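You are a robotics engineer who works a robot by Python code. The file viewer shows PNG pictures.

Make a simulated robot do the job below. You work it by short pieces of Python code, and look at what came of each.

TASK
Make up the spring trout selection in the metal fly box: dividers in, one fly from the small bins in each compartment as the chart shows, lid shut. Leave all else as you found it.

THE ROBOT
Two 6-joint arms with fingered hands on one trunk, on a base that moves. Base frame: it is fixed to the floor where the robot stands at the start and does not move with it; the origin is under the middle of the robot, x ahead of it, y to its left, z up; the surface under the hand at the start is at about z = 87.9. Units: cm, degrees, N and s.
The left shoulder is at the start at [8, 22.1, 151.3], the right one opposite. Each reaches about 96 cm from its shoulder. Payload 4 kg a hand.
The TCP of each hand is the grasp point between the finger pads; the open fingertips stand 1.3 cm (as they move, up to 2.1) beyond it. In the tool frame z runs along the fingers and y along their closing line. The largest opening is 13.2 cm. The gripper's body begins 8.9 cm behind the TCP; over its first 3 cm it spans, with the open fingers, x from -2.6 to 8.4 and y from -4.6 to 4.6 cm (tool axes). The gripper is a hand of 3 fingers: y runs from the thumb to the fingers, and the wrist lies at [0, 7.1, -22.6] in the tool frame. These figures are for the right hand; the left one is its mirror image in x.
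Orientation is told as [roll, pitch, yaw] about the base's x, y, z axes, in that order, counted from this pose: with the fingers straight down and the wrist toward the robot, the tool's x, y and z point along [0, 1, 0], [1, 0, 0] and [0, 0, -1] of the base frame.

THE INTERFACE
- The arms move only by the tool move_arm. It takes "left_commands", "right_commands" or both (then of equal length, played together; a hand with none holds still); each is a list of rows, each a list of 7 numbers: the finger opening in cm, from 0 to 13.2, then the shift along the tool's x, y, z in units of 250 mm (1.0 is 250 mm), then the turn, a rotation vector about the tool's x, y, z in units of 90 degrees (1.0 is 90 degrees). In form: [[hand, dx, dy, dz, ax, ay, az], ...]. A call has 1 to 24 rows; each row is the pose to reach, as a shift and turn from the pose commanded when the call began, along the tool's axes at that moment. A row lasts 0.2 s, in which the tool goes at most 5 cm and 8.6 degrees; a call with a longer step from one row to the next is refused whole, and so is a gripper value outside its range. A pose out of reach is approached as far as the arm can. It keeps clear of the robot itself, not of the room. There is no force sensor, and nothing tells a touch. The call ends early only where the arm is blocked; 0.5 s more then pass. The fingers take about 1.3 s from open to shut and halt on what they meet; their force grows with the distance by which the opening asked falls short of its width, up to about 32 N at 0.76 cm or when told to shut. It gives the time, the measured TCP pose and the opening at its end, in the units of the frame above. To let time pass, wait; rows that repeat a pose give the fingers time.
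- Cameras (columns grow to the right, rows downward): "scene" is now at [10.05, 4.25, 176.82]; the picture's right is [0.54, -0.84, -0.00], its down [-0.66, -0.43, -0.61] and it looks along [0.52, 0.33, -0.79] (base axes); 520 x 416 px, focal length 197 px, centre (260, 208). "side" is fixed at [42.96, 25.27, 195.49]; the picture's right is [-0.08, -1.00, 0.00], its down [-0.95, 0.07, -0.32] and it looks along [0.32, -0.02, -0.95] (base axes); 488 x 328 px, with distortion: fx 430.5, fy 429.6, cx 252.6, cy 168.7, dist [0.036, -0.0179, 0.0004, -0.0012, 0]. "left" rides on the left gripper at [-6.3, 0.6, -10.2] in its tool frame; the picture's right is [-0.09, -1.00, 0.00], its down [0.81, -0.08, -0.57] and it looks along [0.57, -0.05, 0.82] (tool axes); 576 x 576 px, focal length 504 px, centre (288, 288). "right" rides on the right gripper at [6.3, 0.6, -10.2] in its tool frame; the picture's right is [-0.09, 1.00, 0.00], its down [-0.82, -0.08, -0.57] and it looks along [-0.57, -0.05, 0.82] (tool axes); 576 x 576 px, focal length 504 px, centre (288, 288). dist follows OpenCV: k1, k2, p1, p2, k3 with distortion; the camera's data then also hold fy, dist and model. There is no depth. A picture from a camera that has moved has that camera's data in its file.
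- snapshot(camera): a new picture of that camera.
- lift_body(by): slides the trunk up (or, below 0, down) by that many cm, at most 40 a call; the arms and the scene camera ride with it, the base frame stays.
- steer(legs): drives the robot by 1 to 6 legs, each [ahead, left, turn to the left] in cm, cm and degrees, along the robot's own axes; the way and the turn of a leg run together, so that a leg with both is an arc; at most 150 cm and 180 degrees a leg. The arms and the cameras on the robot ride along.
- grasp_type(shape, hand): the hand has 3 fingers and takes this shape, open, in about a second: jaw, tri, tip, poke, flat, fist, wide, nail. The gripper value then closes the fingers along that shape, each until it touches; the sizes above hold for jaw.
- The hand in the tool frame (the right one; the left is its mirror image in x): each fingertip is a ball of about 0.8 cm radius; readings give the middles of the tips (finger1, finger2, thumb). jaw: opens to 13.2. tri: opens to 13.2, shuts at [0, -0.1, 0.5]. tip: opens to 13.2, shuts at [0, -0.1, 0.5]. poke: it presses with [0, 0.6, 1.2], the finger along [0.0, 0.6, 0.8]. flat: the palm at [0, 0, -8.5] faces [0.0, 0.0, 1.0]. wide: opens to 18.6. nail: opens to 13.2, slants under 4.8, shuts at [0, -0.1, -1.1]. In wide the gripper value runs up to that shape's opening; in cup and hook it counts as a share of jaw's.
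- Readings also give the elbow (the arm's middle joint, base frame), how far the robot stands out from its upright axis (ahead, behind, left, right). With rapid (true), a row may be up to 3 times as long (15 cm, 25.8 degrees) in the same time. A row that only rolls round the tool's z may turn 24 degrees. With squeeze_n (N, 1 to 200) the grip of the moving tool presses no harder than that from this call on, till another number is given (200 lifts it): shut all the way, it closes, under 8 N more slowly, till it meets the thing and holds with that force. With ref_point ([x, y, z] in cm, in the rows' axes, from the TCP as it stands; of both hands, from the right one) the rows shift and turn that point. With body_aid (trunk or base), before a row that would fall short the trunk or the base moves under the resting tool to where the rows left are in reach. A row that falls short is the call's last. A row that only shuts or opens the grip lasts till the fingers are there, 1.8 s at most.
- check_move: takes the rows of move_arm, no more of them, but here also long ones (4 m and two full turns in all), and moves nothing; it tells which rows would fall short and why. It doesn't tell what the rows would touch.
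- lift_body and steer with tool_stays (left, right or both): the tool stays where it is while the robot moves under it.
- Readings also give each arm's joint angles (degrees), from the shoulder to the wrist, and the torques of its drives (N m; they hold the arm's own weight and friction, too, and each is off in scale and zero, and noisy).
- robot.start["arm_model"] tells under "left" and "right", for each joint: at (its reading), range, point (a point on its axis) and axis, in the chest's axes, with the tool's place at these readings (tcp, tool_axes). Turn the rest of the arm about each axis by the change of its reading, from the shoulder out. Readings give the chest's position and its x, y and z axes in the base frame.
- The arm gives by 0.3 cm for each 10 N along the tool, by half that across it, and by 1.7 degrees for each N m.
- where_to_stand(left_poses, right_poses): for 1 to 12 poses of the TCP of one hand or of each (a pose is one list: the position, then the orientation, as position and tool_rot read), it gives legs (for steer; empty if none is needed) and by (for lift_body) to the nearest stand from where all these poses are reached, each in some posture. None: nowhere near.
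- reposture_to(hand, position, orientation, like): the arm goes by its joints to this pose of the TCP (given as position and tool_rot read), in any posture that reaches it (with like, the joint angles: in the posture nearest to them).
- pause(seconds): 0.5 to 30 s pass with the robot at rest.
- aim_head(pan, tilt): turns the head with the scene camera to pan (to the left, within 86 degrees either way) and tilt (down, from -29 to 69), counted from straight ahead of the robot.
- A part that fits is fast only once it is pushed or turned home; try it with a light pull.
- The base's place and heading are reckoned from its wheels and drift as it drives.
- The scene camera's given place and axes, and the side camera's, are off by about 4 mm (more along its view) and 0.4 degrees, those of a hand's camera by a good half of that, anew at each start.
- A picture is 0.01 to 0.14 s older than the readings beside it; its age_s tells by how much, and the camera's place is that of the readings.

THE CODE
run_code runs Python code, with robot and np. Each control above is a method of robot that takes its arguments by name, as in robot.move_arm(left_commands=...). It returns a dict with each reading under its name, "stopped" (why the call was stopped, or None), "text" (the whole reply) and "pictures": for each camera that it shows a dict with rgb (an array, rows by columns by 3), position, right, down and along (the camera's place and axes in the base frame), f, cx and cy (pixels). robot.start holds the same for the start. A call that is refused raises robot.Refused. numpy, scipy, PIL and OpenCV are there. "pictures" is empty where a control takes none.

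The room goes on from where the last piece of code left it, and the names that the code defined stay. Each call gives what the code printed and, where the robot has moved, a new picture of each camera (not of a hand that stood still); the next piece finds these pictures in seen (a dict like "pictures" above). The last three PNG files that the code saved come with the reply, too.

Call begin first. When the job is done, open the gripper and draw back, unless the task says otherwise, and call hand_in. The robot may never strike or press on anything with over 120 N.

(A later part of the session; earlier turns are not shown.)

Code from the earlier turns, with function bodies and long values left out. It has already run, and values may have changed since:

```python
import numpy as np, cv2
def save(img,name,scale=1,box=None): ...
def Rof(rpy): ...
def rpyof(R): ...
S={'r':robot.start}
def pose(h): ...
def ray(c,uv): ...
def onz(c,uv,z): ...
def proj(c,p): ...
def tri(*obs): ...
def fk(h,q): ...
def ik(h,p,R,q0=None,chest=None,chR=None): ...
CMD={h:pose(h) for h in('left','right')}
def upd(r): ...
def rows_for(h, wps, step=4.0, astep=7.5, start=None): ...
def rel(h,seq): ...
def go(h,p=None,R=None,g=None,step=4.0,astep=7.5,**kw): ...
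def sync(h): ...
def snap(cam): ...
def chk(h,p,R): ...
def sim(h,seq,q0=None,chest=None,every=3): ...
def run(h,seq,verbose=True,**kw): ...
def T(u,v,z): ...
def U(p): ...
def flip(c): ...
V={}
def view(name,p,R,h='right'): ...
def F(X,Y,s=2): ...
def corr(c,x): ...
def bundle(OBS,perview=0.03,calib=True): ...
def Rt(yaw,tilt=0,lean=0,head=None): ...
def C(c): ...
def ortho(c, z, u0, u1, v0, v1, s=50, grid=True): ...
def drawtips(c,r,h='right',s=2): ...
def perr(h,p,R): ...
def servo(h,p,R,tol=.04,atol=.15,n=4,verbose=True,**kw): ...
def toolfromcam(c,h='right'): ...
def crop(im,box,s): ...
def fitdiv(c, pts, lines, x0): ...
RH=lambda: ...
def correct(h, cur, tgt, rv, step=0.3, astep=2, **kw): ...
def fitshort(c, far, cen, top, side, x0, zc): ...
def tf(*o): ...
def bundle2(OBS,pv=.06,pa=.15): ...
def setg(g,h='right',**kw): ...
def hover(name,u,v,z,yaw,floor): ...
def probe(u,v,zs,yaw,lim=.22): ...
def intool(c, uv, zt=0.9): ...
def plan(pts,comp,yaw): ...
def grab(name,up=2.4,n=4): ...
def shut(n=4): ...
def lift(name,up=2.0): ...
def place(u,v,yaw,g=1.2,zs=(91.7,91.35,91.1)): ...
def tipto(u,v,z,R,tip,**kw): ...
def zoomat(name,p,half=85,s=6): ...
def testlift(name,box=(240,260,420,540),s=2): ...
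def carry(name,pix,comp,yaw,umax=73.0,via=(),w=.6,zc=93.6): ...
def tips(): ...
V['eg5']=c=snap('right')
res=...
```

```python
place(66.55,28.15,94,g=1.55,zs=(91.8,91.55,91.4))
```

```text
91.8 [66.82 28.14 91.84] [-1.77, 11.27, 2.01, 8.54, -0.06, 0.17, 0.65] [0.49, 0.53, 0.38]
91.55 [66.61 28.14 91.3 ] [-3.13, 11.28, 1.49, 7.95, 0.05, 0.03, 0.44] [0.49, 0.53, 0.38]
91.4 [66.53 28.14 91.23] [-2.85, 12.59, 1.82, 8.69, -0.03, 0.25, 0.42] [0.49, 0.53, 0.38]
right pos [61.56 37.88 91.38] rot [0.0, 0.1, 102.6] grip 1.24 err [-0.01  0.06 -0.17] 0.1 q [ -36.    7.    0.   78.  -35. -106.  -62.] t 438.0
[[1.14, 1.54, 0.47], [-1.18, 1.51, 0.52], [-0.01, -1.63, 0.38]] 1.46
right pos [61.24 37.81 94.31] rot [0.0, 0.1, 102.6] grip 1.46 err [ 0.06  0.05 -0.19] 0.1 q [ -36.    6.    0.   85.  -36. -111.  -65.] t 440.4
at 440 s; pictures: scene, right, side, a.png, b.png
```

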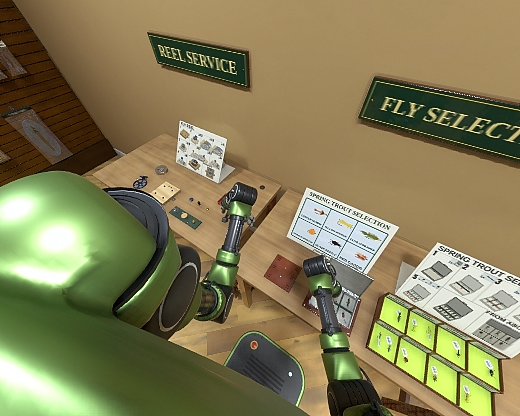

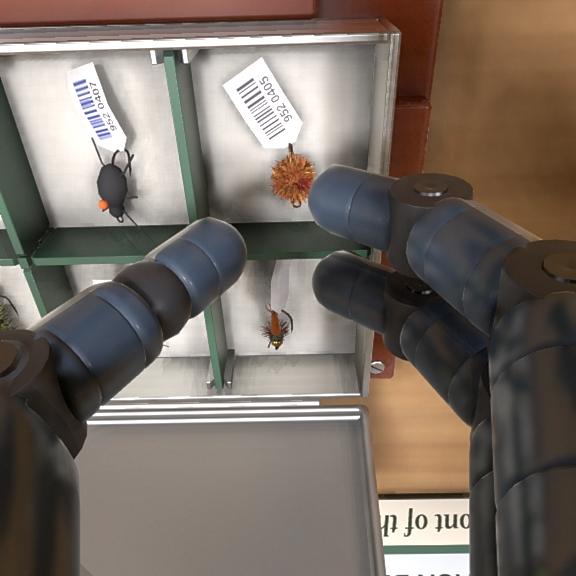

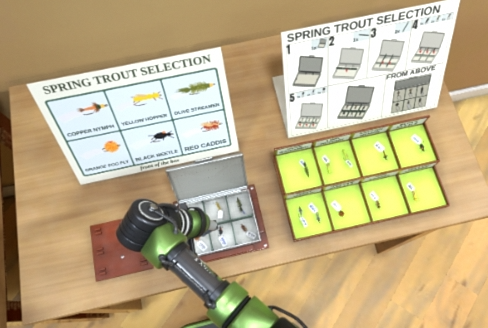

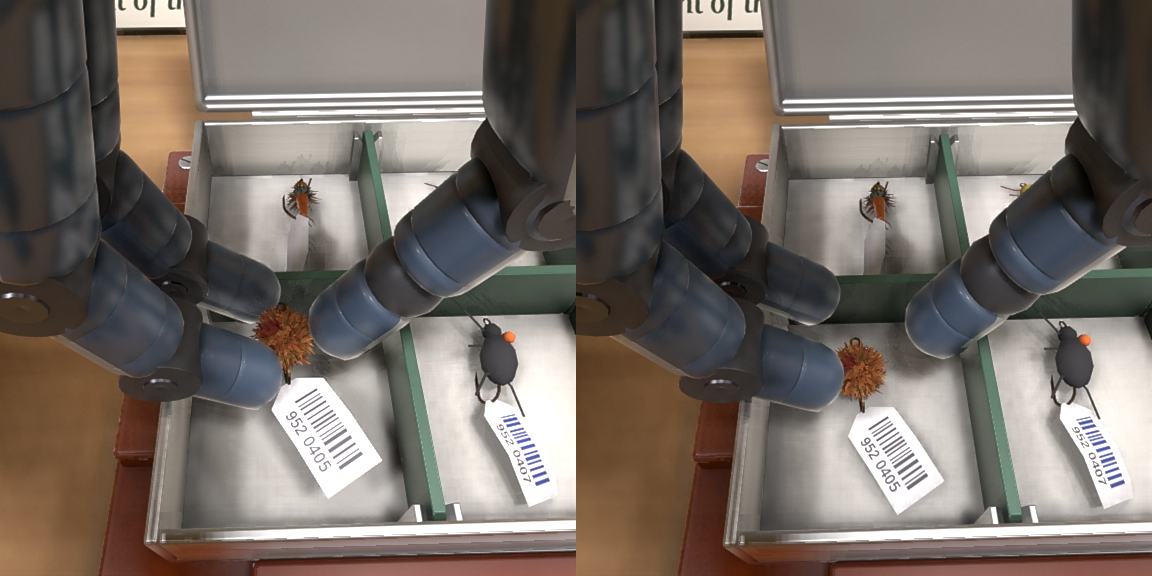

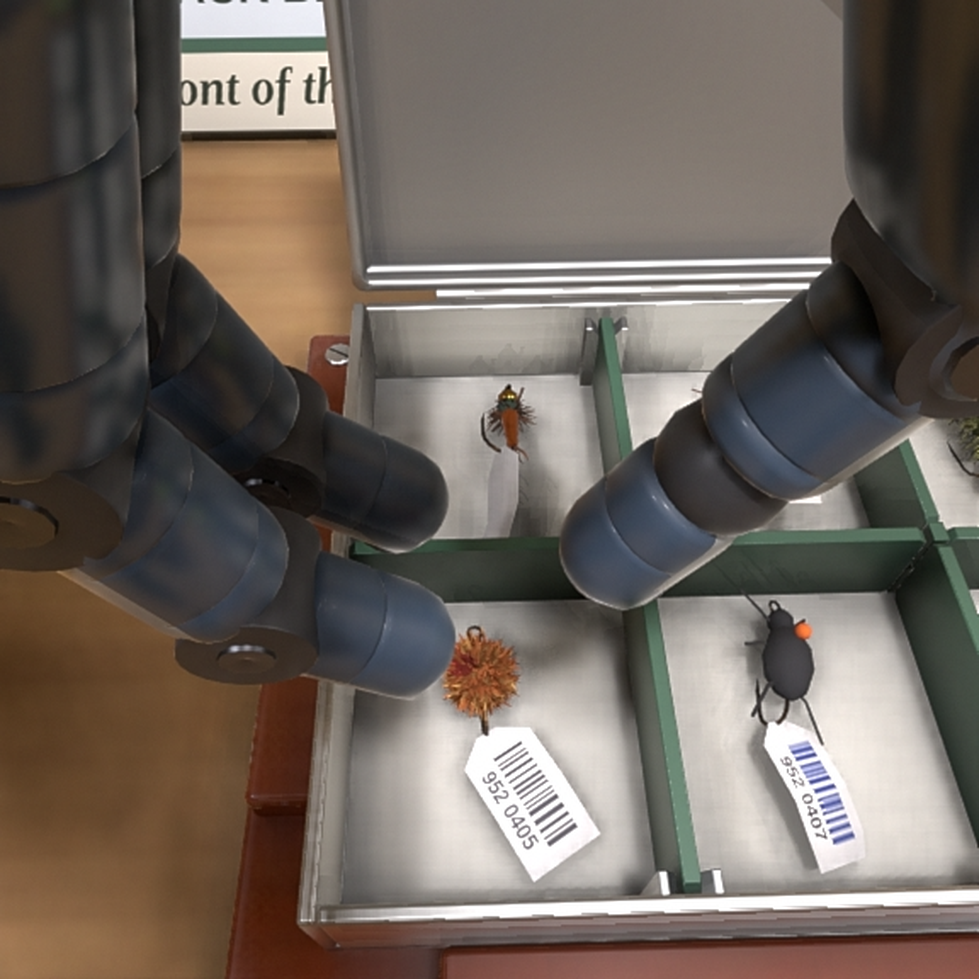

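```python
r=go('right',T(65,24,98),Rt(105),g=12.5,step=2,astep=5)
c=view('ck1',T(67.5,22.3,99),Rt(105));save(ortho(C(c),89,60,78,11.5,33,50,grid=False),'a.png')
c=view('lid1',T(68,22.3,105),Rt(110,tilt=12))
if c: save(flip(c),'b.png',2)
c=view('lid2',T(72,6,104),Rt(135,tilt=8))
if c: save(flip(c),'c.png',2)
```

```text
right pos [60.65 33.39 97.97] rot [0.2, -0.1, 113.5] grip 12.43 err [-0.01 -0.09 -0.03] 0.26 q [ -32.   -1.    0.   99.  -40. -108.  -81.] t 441.6
right pos [63.48 32.   98.83] rot [0.2, -0.2, 113.5] grip 12.46 err [ 0.09 -0.18 -0.17] 0.31 q [ -28.    1.    0.   99.  -40. -106.  -86.] t 442.4
right pos [ 63.84  32.07 104.83] rot [-11.3, 4.0, 118.3] grip 12.46 err [-0.04 -0.18 -0.17] 0.11 q [ -32.   -5.    0.  113.  -47. -103.  -87.] t 443.9
right pos [ 70.42  16.49 103.83] rot [-5.5, 5.8, 143.5] grip 12.46 err [ 0.14 -0.25 -0.17] 0.27 q [  -0.   -8.    0.  115.  -30.  -71. -131.] t 446.5
at 447 s; pictures: scene, right, side, a.png, b.png, c.png
```

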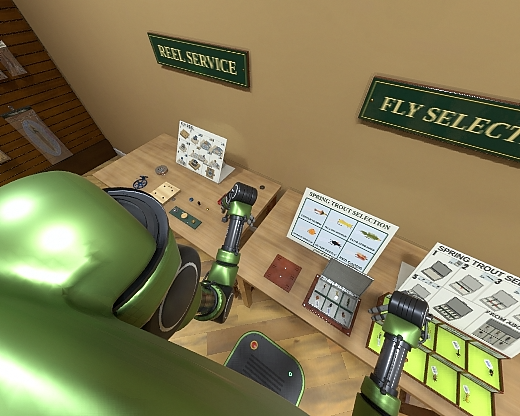

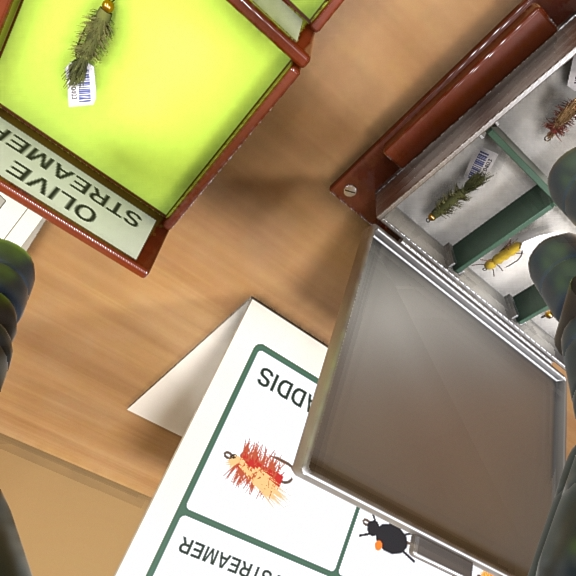

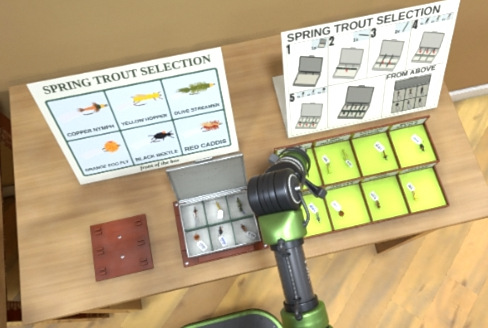

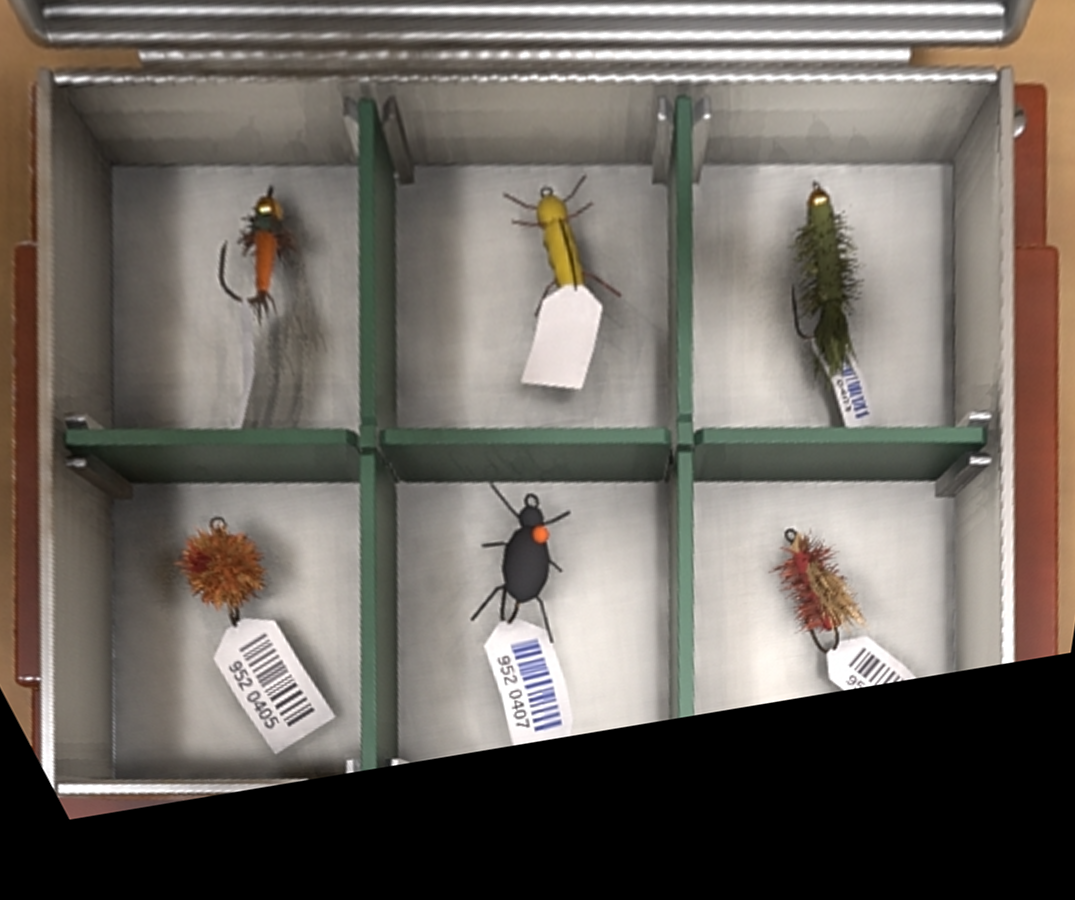

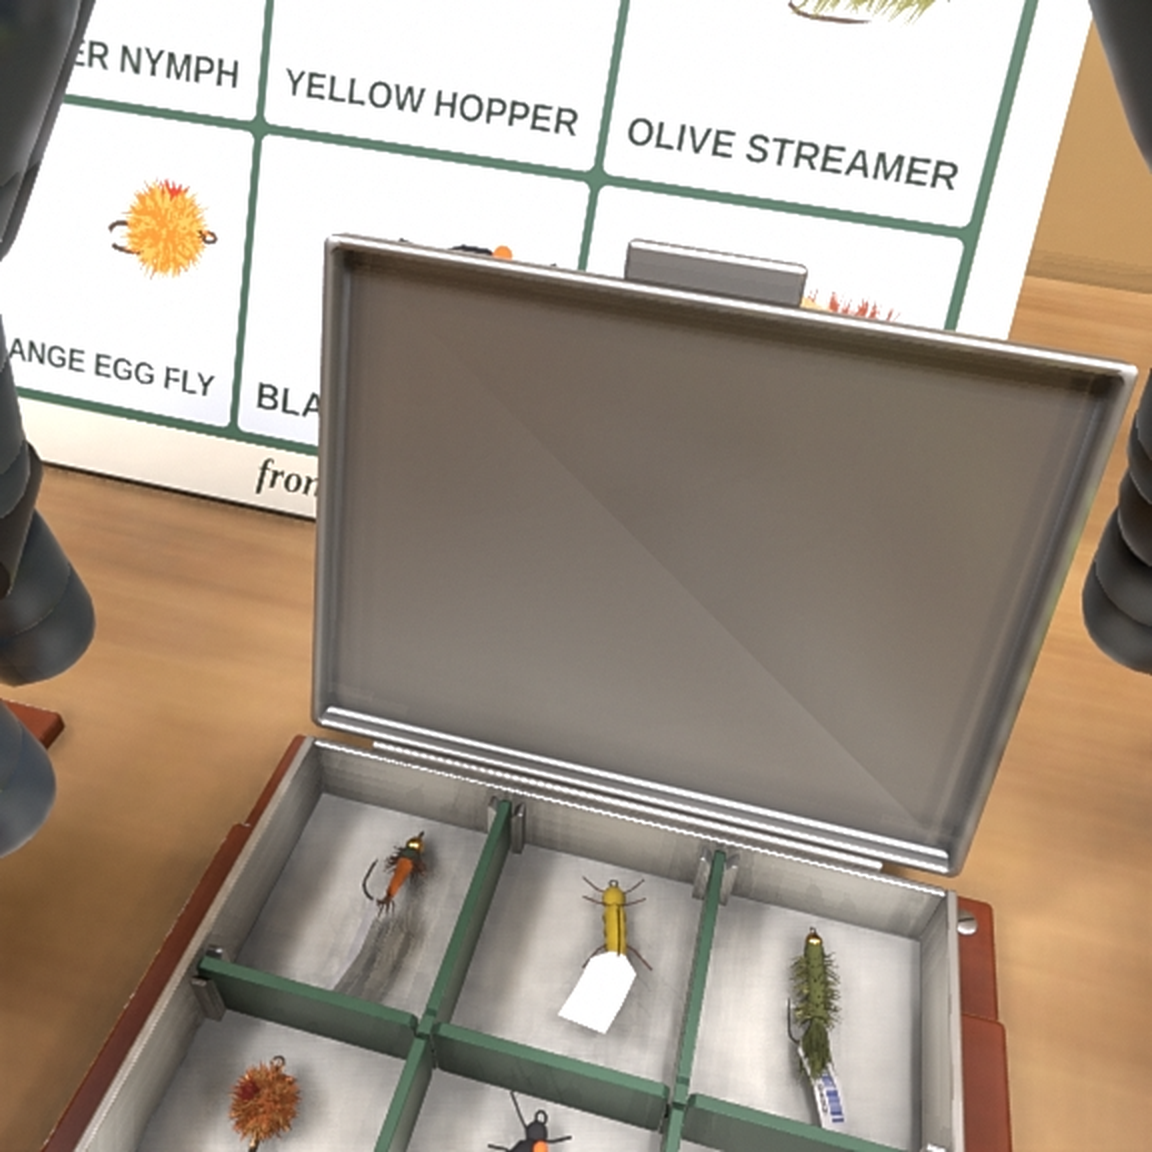

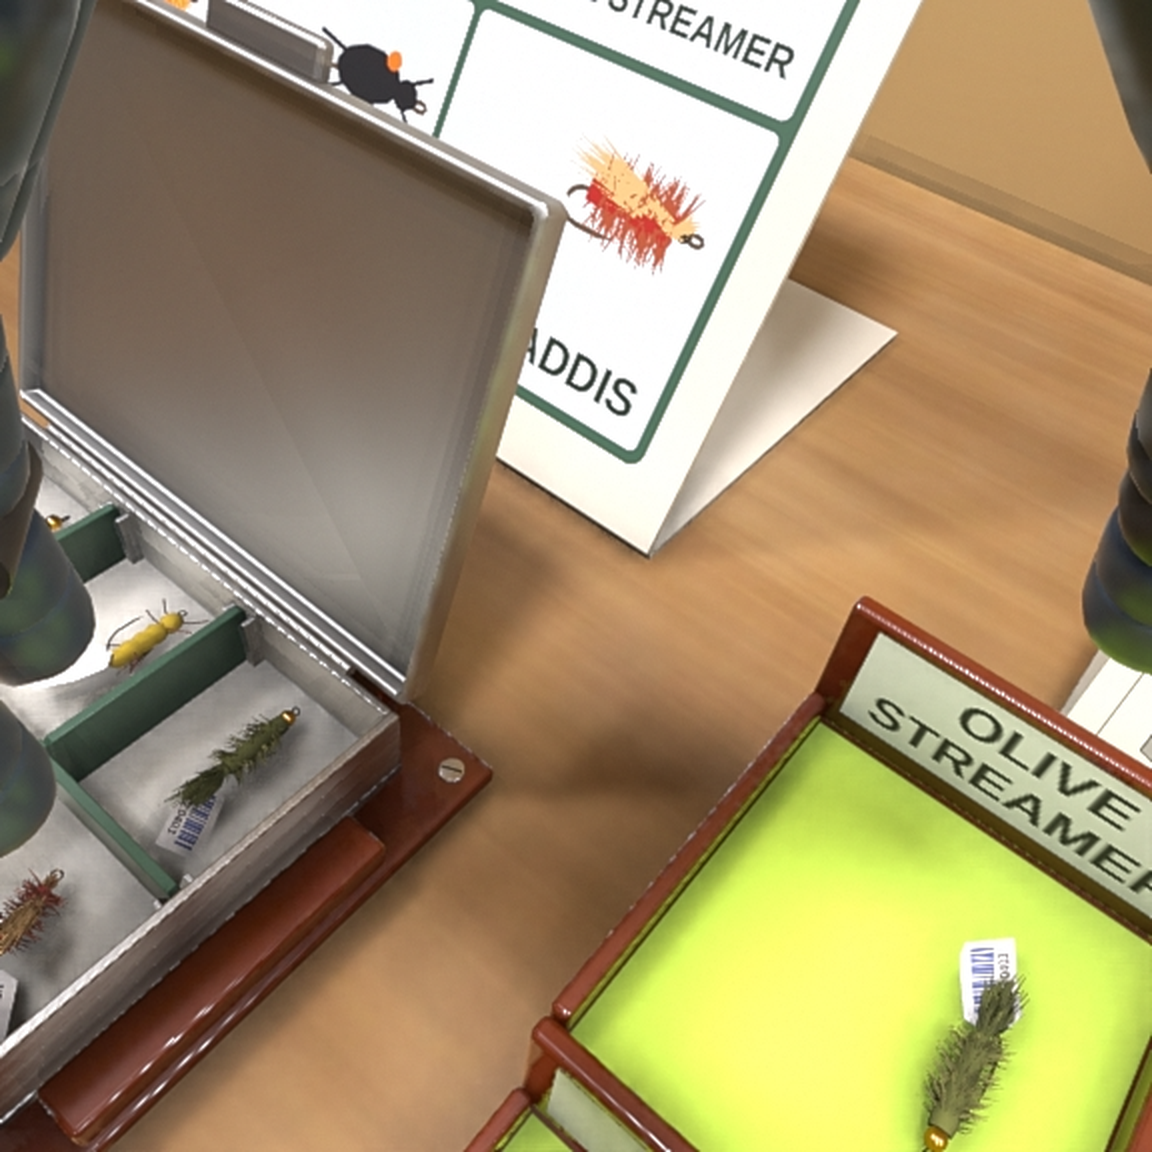

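```python
a,b=C(V['lid1']),C(V['lid2'])
for n,p1,p2 in [('lidTR',(1133,370),(548,203)),('tabR',(805,267),(328,42)),('lidBR',(955,872),(405,697)),('dot',(503,254),(394,61)),('junc',(596,178),(478,3)),('juncR',(972,232),(786,128)),('boxBR',(955,893),(397,714))]:
    p,e=tri((a,F(*p1)),(b,F(*p2)));print(n,U(p),e)
print('chart corner',U(onz(b,F(650,555),87.9)))
print(S['r']['right_joint angles'],S['r']['left_joint angles'])
print(robot.start['arm_model']['right'])
```

```text
lidTR [ 80.41  13.43 103.15] [1.4, 1.5]
tabR [ 81.04  20.45 103.91] [0.2, 0.2]
lidBR [75.9  13.49 90.74] [1.0, 0.9]
dot [92.64 30.99 97.26] [0.7, 0.8]
junc [93.99 28.02 99.88] [1.5, 1.6]
juncR [93.99 15.3  99.99] [0.5, 0.5]
boxBR [75.5  13.41 90.42] [1.3, 1.2]
chart corner [87.05 13.13 87.9 ]
[-0.5, -8.3, 0.0, 114.7, -29.5, -70.6, -131.4] [18.4, 4.3, 0.0, 113.4, -37.8, -97.5, -108.6]
{'at': [-23.24, 52.48, 0.0, 26.85, 16.31, -115.9, 25.53], 'range': [[-107.0, 107.0], [-66.0, 124.0], [0.0, 0.0], [2.0, 147.0], [-164.0, 164.0], [-115.0, 115.0], [-172.0, 172.0]], 'point': [[7.4, -22.21, 10.39], [7.44, -22.2, 0.03], [15.66, -18.67, -6.79], [36.96, -9.53, -19.68], [46.22, -5.56, -25.4], [67.24, 3.46, -29.62], [62.77, 3.46, -35.01]], 'axis': [[0.0037, 0.0008, -1.0], [0.3946, -0.9189, 0.0008], [0.0, 0.0, 0.0], [0.3946, -0.9189, 0.0008], [0.9036, 0.3879, -0.1815], [0.332, -0.9022, -0.2755], [-0.6381, 0.0003, -0.7699]], 'slides': [False, False, False, False, False, False, False], 'tcp': [60.3, 3.47, -52.23], 'tool_axes': [[-0.0001, 1.0, 0.0005], [1.0, 0.0001, 0.0061], [0.0061, 0.0005, -1.0]]}
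at 447 s; pictures: none, as the robot has not moved
```

```python
HU,HZ=75.7,90.45
def lidpose(th,v,rho=11.7,off=.35,tilt=None):
    t=np.radians(th)
    e=np.array([-np.cos(t),np.sin(t)]);n=np.array([np.sin(t),np.cos(t)])  # along lid, outward normal
    c=np.array([HU,HZ])+rho*e+off*n
    if tilt is None: tilt=np.interp(th,[10,60,90,110],[48,22,3,-5])
    R=Rt(180,tilt=tilt)
    return T(c[0],v,c[1])-R@np.array([0,0,.45]),R
for v in (17.3,27.3):
    q=np.array(S['r']['right_joint angles'])
    p,R=lidpose(110,v);
    for a_,b_,g in rows_for('right',[(p+[0,0,6],R,0)]):q,e=ik('right',a_,b_,q)
    print('v',v,q.round(),e)
    for th in (110,95,80,65,50,35,20,10):
        p,R=lidpose(th,v);q,e=ik('right',p,R,q);print(th,U(p),q.round(),e, (RH().T@R)[:,2].round(2))
```

```text
v 17.3 [  -9.   11.    0.  101.   -5.  -78. -171.] 0.0
110 [ 80.07  17.3  101.77] [  -9.   10.    0.   93.   -6.  -68. -170.] 0.0 [-0.09 -0.   -1.  ]
95 [ 77.06  17.3  102.52] [ -10.    2.    0.  103.   -8.  -65. -169.] 0.0 [ 0.02  0.   -1.  ]
80 [ 73.94  17.3  102.48] [ -12.   -8.    0.  111.  -12.  -55. -165.] 0.0 [ 0.16  0.   -0.99]
65 [ 70.93  17.3  101.63] [ -15.  -18.    0.  115.  -20.  -41. -156.] 0.0 [ 0.32 -0.   -0.95]
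50 [ 68.24  17.3  100.04] [ -19.  -25.    0.  114.  -40.  -28. -136.] 0.0 [ 0.46  0.   -0.89]
35 [66.06 17.3  97.82] [-24. -30.   0. 108. -79. -24. -96.] 0.0 [ 0.57  0.   -0.82]
20 [64.52 17.3  95.11] [ -29.  -31.    0.   99. -113.  -32.  -60.] 0.0 [ 0.68  0.   -0.73]
10 [63.9  17.3  93.13] [ -32.  -29.    0.   91. -124.  -41.  -46.] 0.0 [ 0.74 -0.   -0.67]
v 27.3 [ -21.   15.    0.   96.  -12.  -78. -160.] 0.0
110 [ 80.07  27.3  101.77] [ -21.   14.    0.   88.  -13.  -69. -157.] 0.0 [-0.09 -0.   -1.  ]
95 [ 77.06  27.3  102.52] [ -24.    6.    0.   98.  -17.  -67. -154.] 0.0 [ 0.02  0.   -1.  ]
80 [ 73.94  27.3  102.48] [ -28.   -3.    0.  106.  -24.  -60. -148.] 0.0 [ 0.16  0.   -0.99]
65 [ 70.93  27.3  101.63] [ -33.  -11.    0.  109.  -38.  -51. -135.] 0.0 [ 0.32 -0.   -0.95]
50 [ 68.24  27.3  100.04] [ -40.  -18.    0.  108.  -56.  -46. -115.] 0.0 [ 0.46  0.   -0.89]
35 [66.06 27.3  97.82] [-47. -21.   0. 103. -77. -47. -93.] 0.0 [ 0.57  0.   -0.82]
20 [64.52 27.3  95.11] [-53. -21.   0.  94. -94. -53. -73.] 0.0 [ 0.68  0.   -0.73]
10 [63.9  27.3  93.13] [ -57.  -20.    0.   85. -103.  -60.  -63.] 0.0 [ 0.74 -0.   -0.67]
at 447 s; pictures: none, as the robot has not moved
```

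```python
LV=26.8
p,R=lidpose(110,LV,rho=16.0)
s=rows_for('right',[(T(73,10,109),Rt(145,tilt=4),3.5),(T(79,LV,109.5),R,3.5),(p,R,3.5)],step=3,astep=6)
q=None
for a_,b_,g in s:
    q,e=ik('right',a_,b_,q)
    if e>.1:print('bad',U(a_),q)
r=run('right',s);r=upd(robot.pause(seconds=.5));print(tips())
V['lid3']=c=snap('right');save(c,'a.png',1.8)
```

```text
right pos [ 76.8   38.77 105.63] rot [0.1, -5.3, -171.3] grip 3.58 err [ 0.2   0.04 -0.18] 0.33 q [ -20.   16.    0.   92.  -12.  -75. -160.] t 450.0
[[ 79.17  25.62 105.47]
 [ 79.29  27.99 105.42]
 [ 84.38  26.77 105.12]]
at 451 s; pictures: scene, right, side, a.png
```

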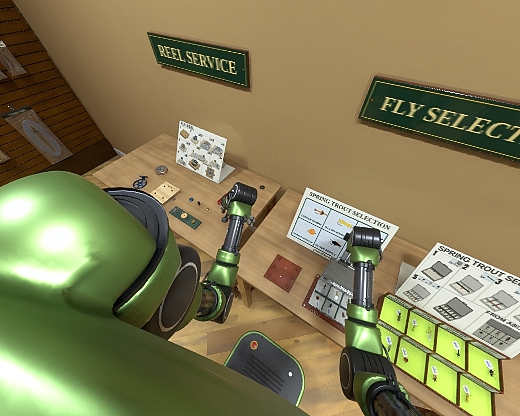

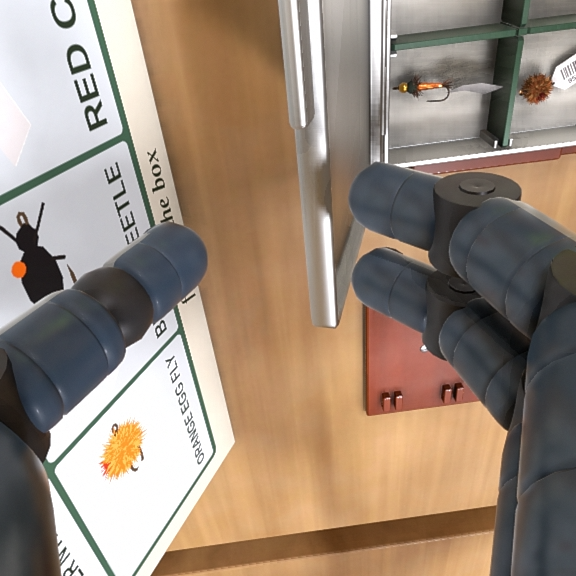

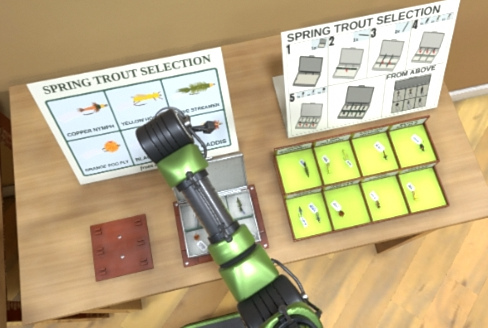

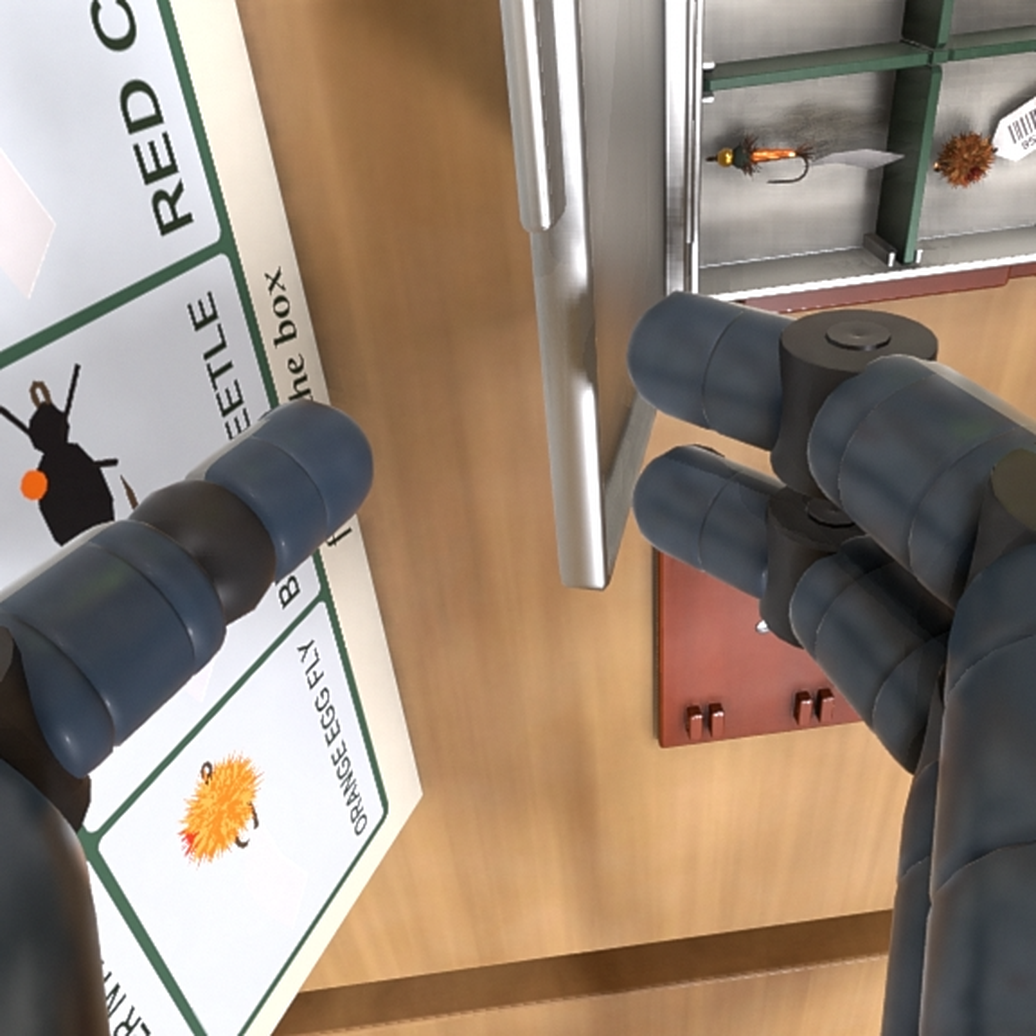

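```python
p,R=lidpose(110,LV,rho=11.7);p=p-RH()@np.array([.15,0,-.15])
r=go('right',p,R,step=.8)
r=setg(2.3);r=upd(robot.pause(seconds=.5));print(tips(),r['right_grip_width'])
c1=snap('right')
def arc(ths,g=2.3,rho=11.7,**kw):
    s=[]
    for th in ths:
        p,R=lidpose(th,LV,rho=rho);s.append((p-RH()@np.array([.15,0,-.15]),R,g))
    return run('right',s,**kw)
r=arc(np.arange(108,69,-2.5));print(r['right_joint torques'],r['right_fingertips'])
c2=snap('right');save(np.hstack([c1['rgb'],c2['rgb']]),'a.png',1.25)
```

```text
right pos [ 75.03  38.59 101.85] rot [0.1, -5.2, -171.3] grip 3.58 err [ 0.04  0.1  -0.07] 0.24 q [ -20.   13.    0.   90.  -13.  -70. -158.] t 452.3
[[ 77.89  25.62 101.5 ]
 [ 77.96  28.06 101.45]
 [ 81.95  26.85 101.23]] 2.15
right pos [ 67.14  37.25 102.3 ] rot [0.1, 15.2, -171.3] grip 2.12 err [ 0.12 -0.03  0.12] 0.18 q [ -30.   -9.    0.  110.  -31.  -54. -141.] t 458.2
[-2.79, 6.45, 1.57, 10.45, -0.1, 0.85, 0.43] [[1.23, 2.03, 0.53], [-1.21, 1.95, 0.57], [-0.02, -2.09, 0.49]]
at 458 s; pictures: scene, right, side, a.png
```

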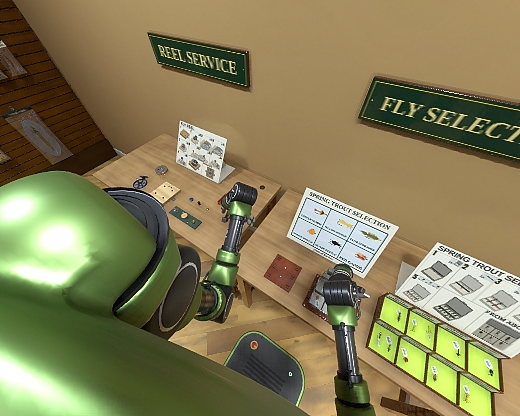

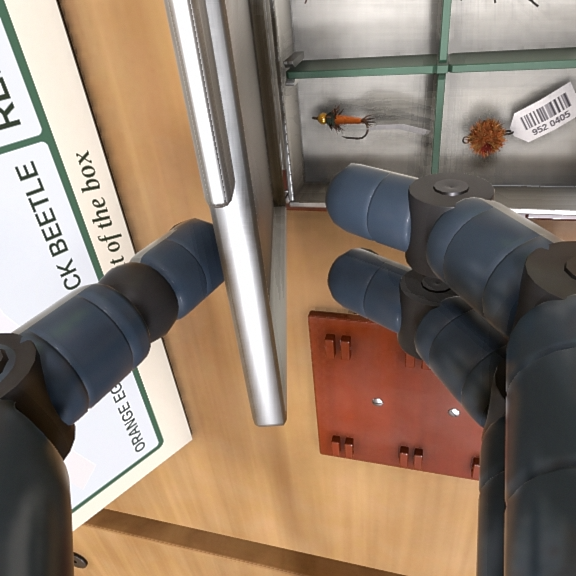

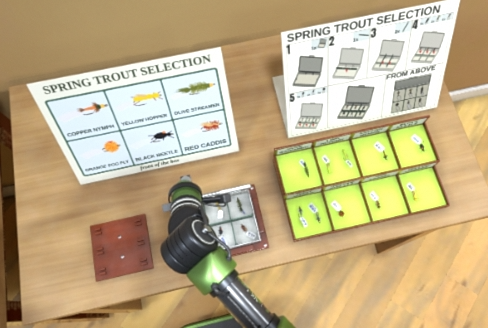

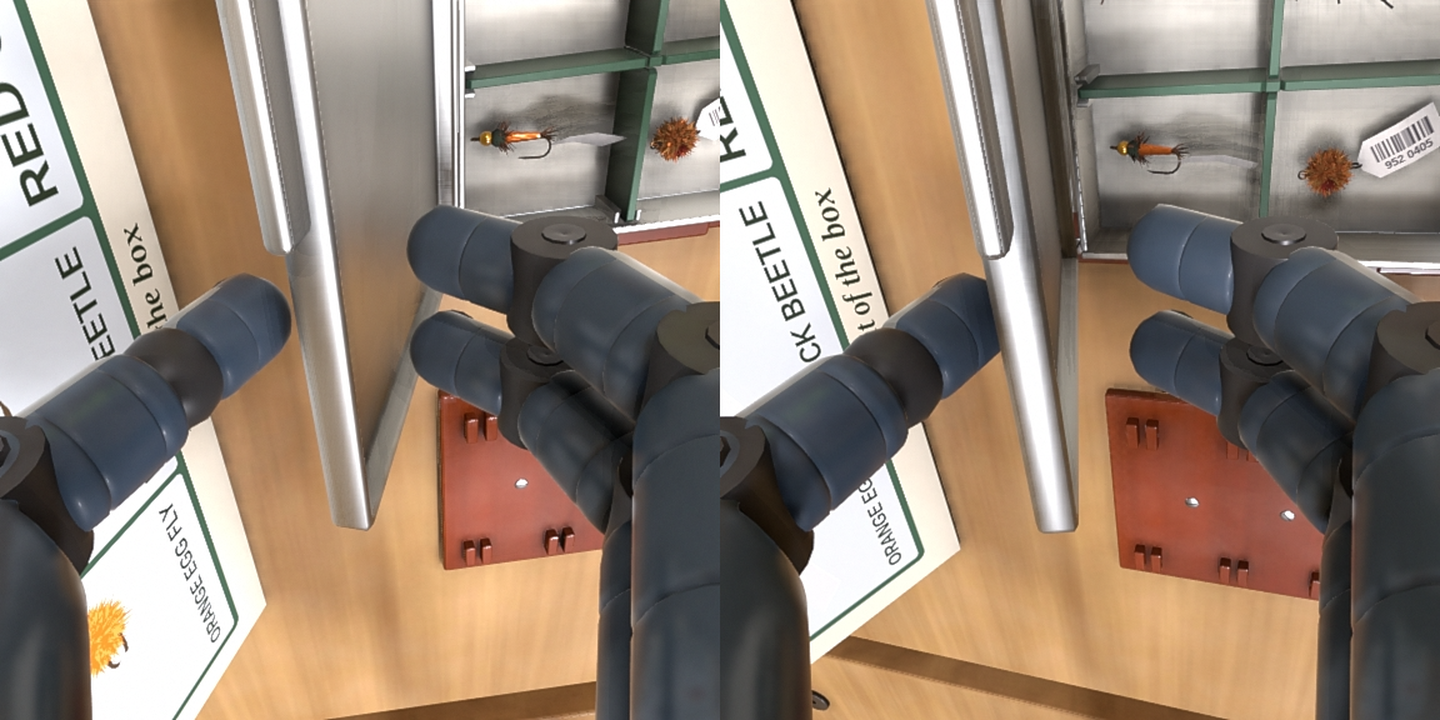

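```python
r=arc(np.arange(68,44,-2.5));print(r['right_joint torques'],r['right_fingertips'])
c1=snap('right')
r=arc(np.arange(43,22,-2.5));print(r['right_joint torques'],r['right_fingertips'],tips())
c2=snap('right');save(np.hstack([c1['rgb'],c2['rgb']]),'a.png',1.25)
```

```text
right pos [62.56 36.6  99.65] rot [0.0, 29.5, -171.3] grip 2.12 err [-0.03 -0.01  0.07] 0.08 q [ -42.  -20.    0.  108.  -62.  -45. -109.] t 460.8
[-2.79, 3.31, 1.74, 9.32, -0.35, 0.47, 0.45] [[1.23, 2.03, 0.53], [-1.21, 1.95, 0.57], [-0.04, -2.0, 0.55]]
right pos [59.84 36.18 95.8 ] rot [0.0, 41.6, -171.2] grip 2.12 err [-0.03 -0.01 -0.03] 0.4 q [-52. -23.   0.  97. -92. -52. -76.] t 463.0
[-2.54, 2.32, 1.28, 9.44, -0.43, -0.02, 0.47] [[1.23, 2.03, 0.53], [-1.21, 1.95, 0.57], [-0.04, -2.0, 0.55]] [[63.43 25.56 94.06]
 [63.51 28.   94.08]
 [66.45 26.84 96.72]]
at 463 s; pictures: scene, right, side, a.png
```

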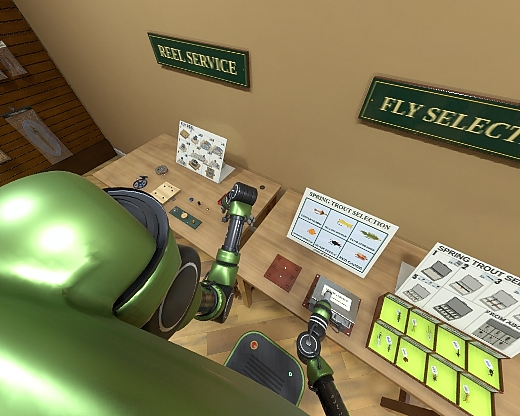

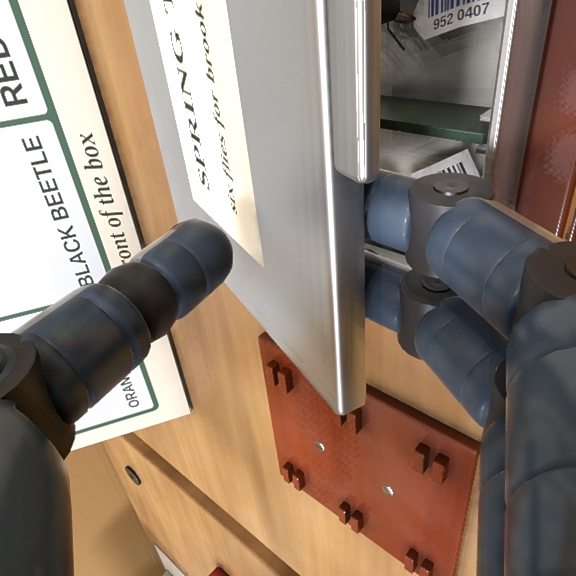

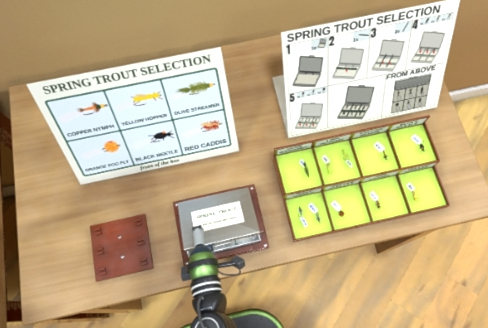

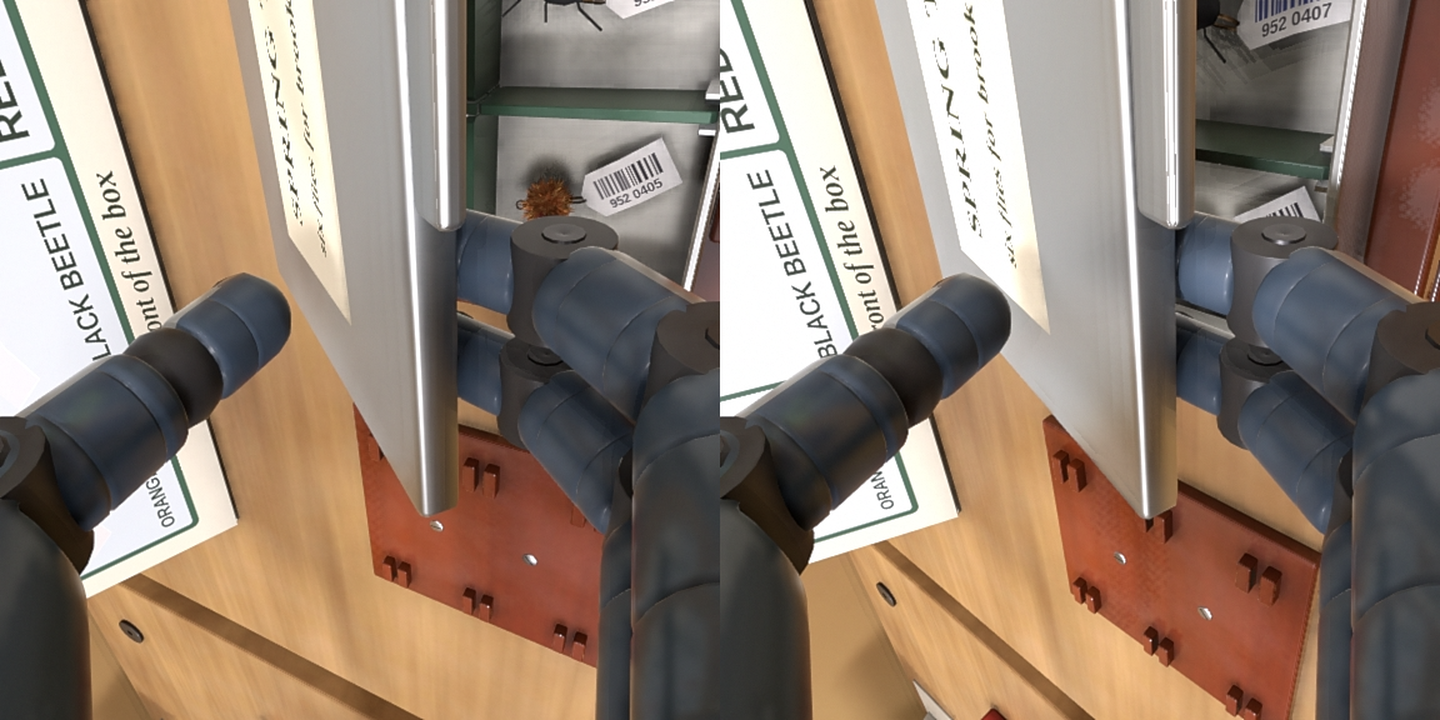

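```python
Rl=CMD['right'][1];tipF=np.array([0,2.0,.55])
r=tipto(62.9,LV,92.0,Rl,tipF,step=.4);print(tips(),r['right_joint torques'])
ims=[snap('right')]
r=tipto(62.1,LV,91.7,Rl,tipF,step=.2);print(tips(),r['right_joint torques'])
ims.append(snap('right'))
save(np.hstack([c['rgb'] for c in ims]),'a.png',1.25)
```

```text
right pos [59.36 35.97 93.8 ] rot [0.0, 41.6, -171.3] grip 2.12 err [ 0.07 -0.14  0.07] 0.37 q [-53. -22.   0.  92. -94. -53. -72.] t 464.6
[[62.92 25.42 92.06]
 [63.   27.86 92.08]
 [65.95 26.7  94.72]] [-1.93, 1.0, 2.58, 8.5, -0.47, -0.27, 0.46]
right pos [58.43 35.94 93.34] rot [0.0, 41.6, -171.2] grip 2.14 err [-0.07 -0.05 -0.09] 0.4 q [-55. -22.   0.  92. -94. -55. -71.] t 466.1
[[62.   25.53 91.6 ]
 [62.08 27.97 91.62]
 [65.02 26.81 94.26]] [-3.42, 2.42, 2.33, 8.55, -0.26, -0.12, 0.68]
at 466 s; pictures: scene, right, side, a.png
```

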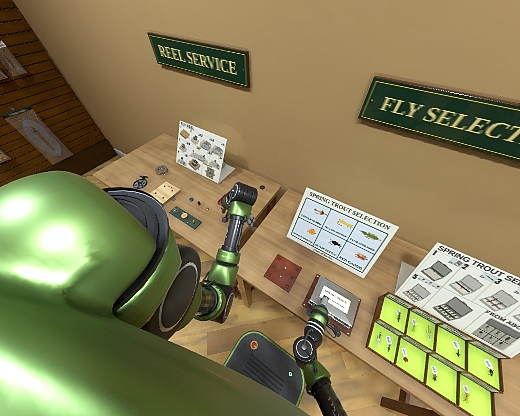

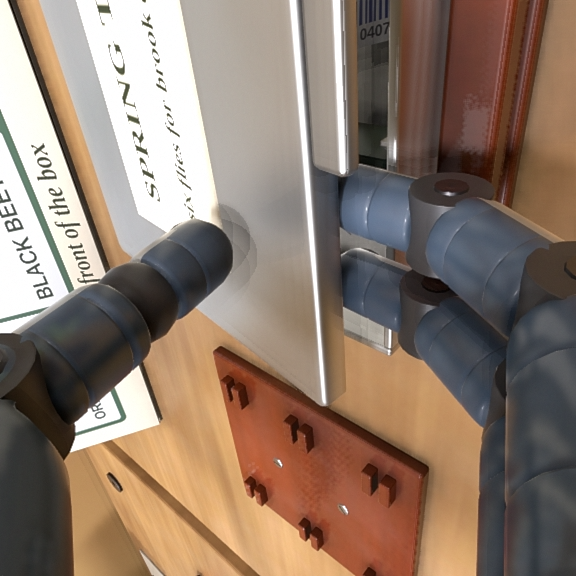

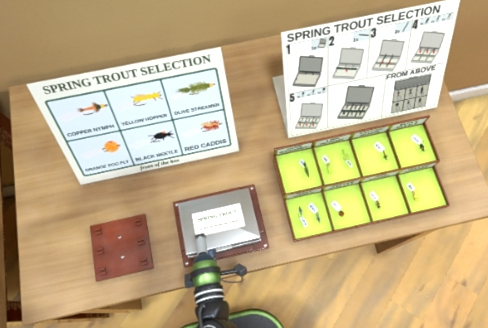

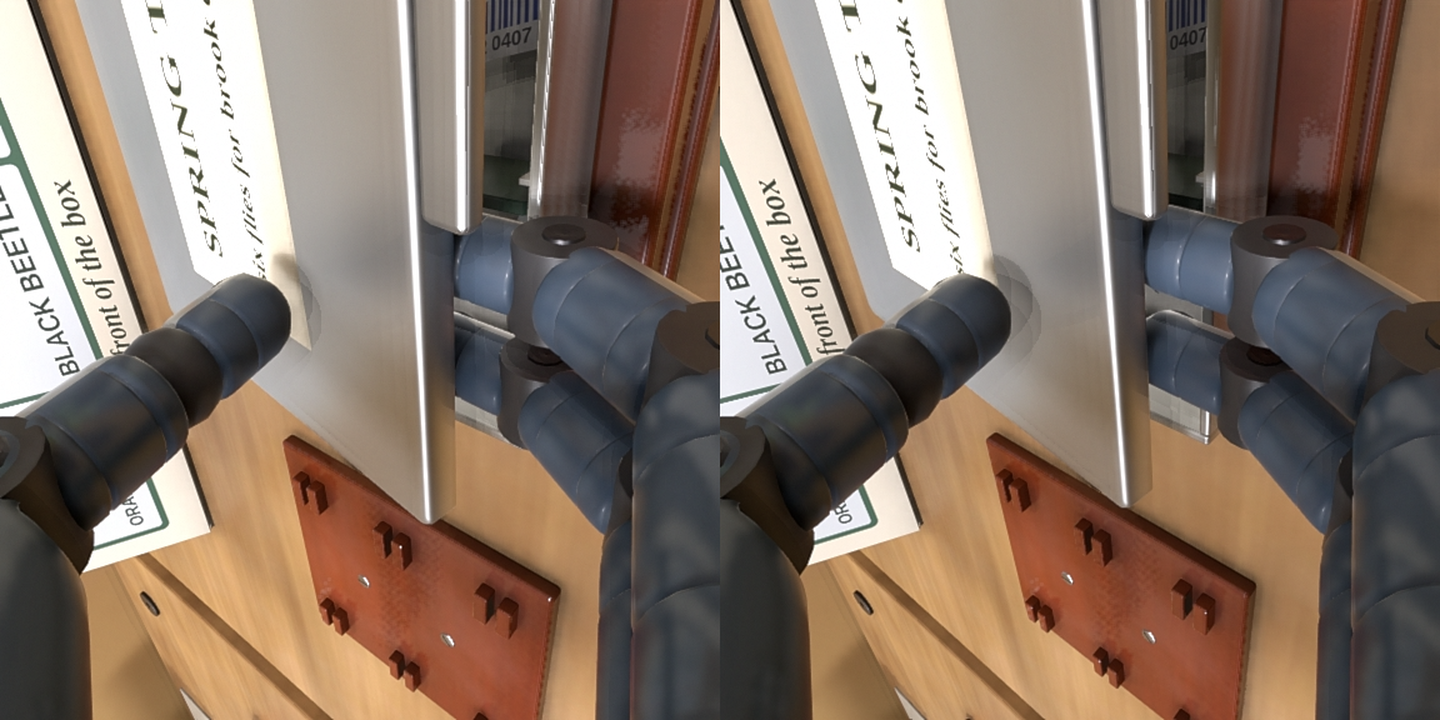

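```python
ims=[]
for u,z in [(61.6,91.35),(61.25,90.95),(60.7,90.85)]:
    r=tipto(u,LV,z,Rl,tipF,step=.15,verbose=False);print(tips()[0],r['right_joint torques']);ims.append(snap('right'))
save(np.hstack([c['rgb'][:,130:576] for c in ims]),'a.png',1.1)
```

```text
[61.6  25.42 91.33] [-2.86, 1.04, 1.88, 8.84, -0.57, -0.14, 0.5]
[61.3  25.64 90.89] [-2.84, -0.16, 2.08, 8.53, -0.05, 0.05, 0.38]
[60.6  25.52 90.86] [-2.57, 1.16, 1.35, 9.32, -0.2, -0.1, 0.43]
at 470 s; pictures: scene, right, side, a.png
```

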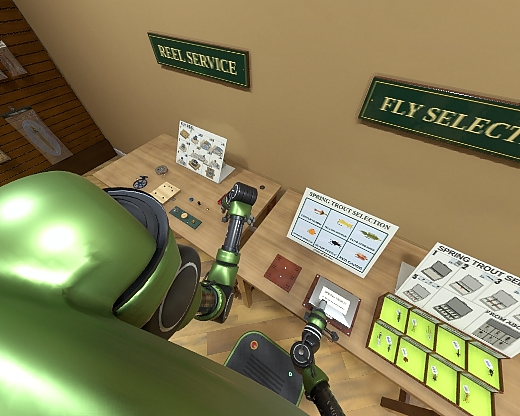

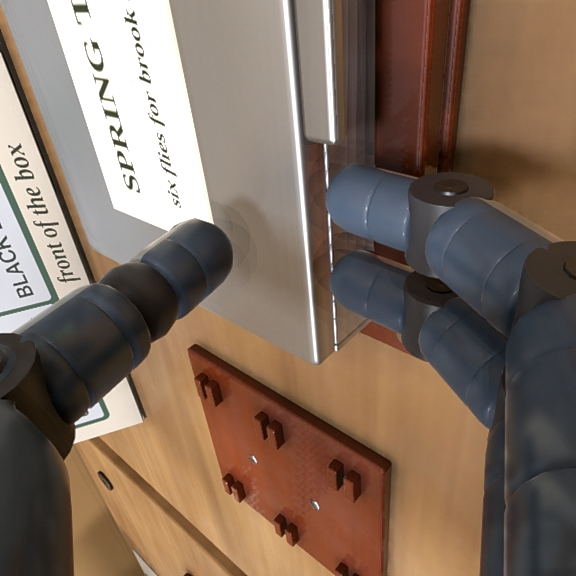

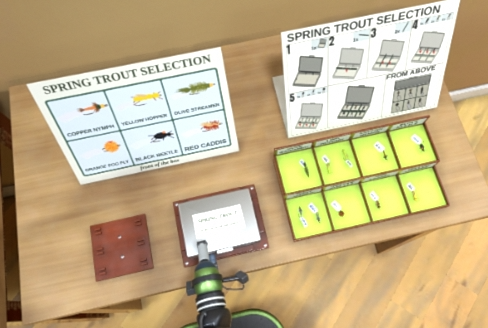

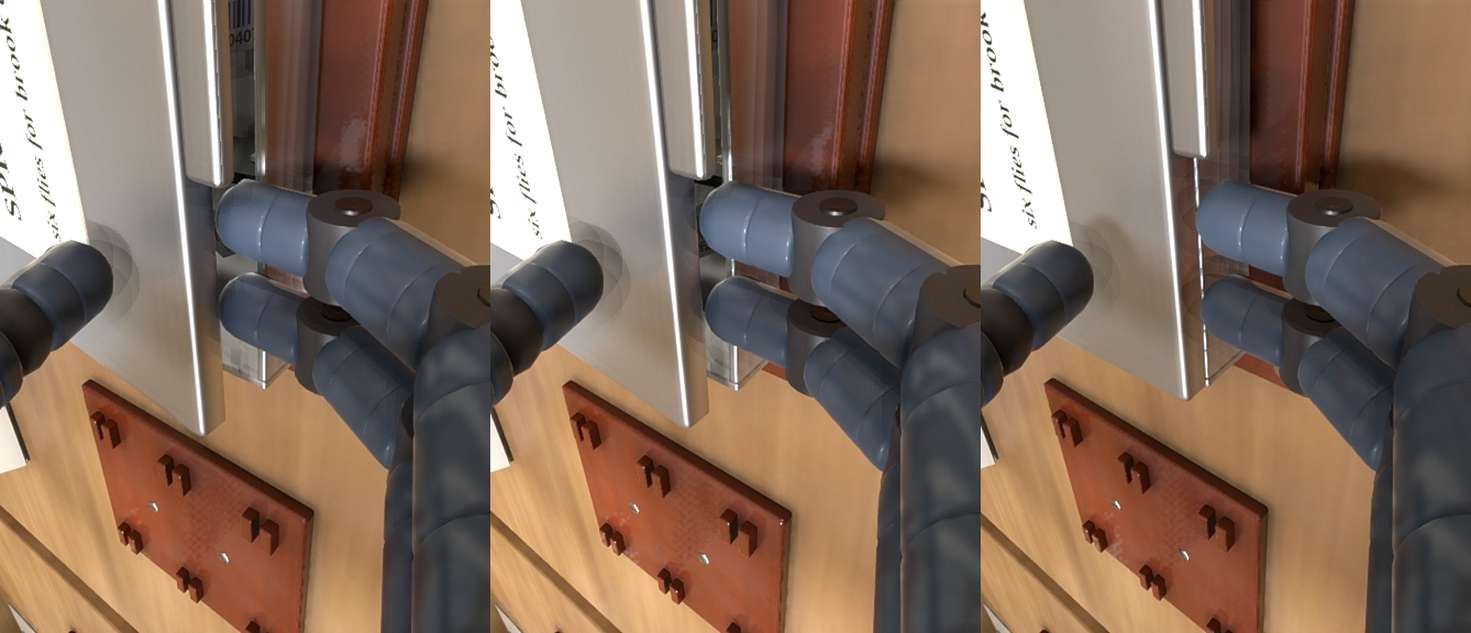

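```python
r=tipto(59.0,LV,92.0,Rl,tipF,step=.6);r=setg(9);r=upd(robot.pause(seconds=.5)) if False else r
```

```text
right pos [55.58 35.52 93.66] rot [0.0, 41.4, -171.5] grip 2.25 err [ 0.14 -0.   -0.07] 0.21 q [-63. -25.   0.  94. -91. -62. -71.] t 471.3
at 472 s; pictures: scene, right, side
```

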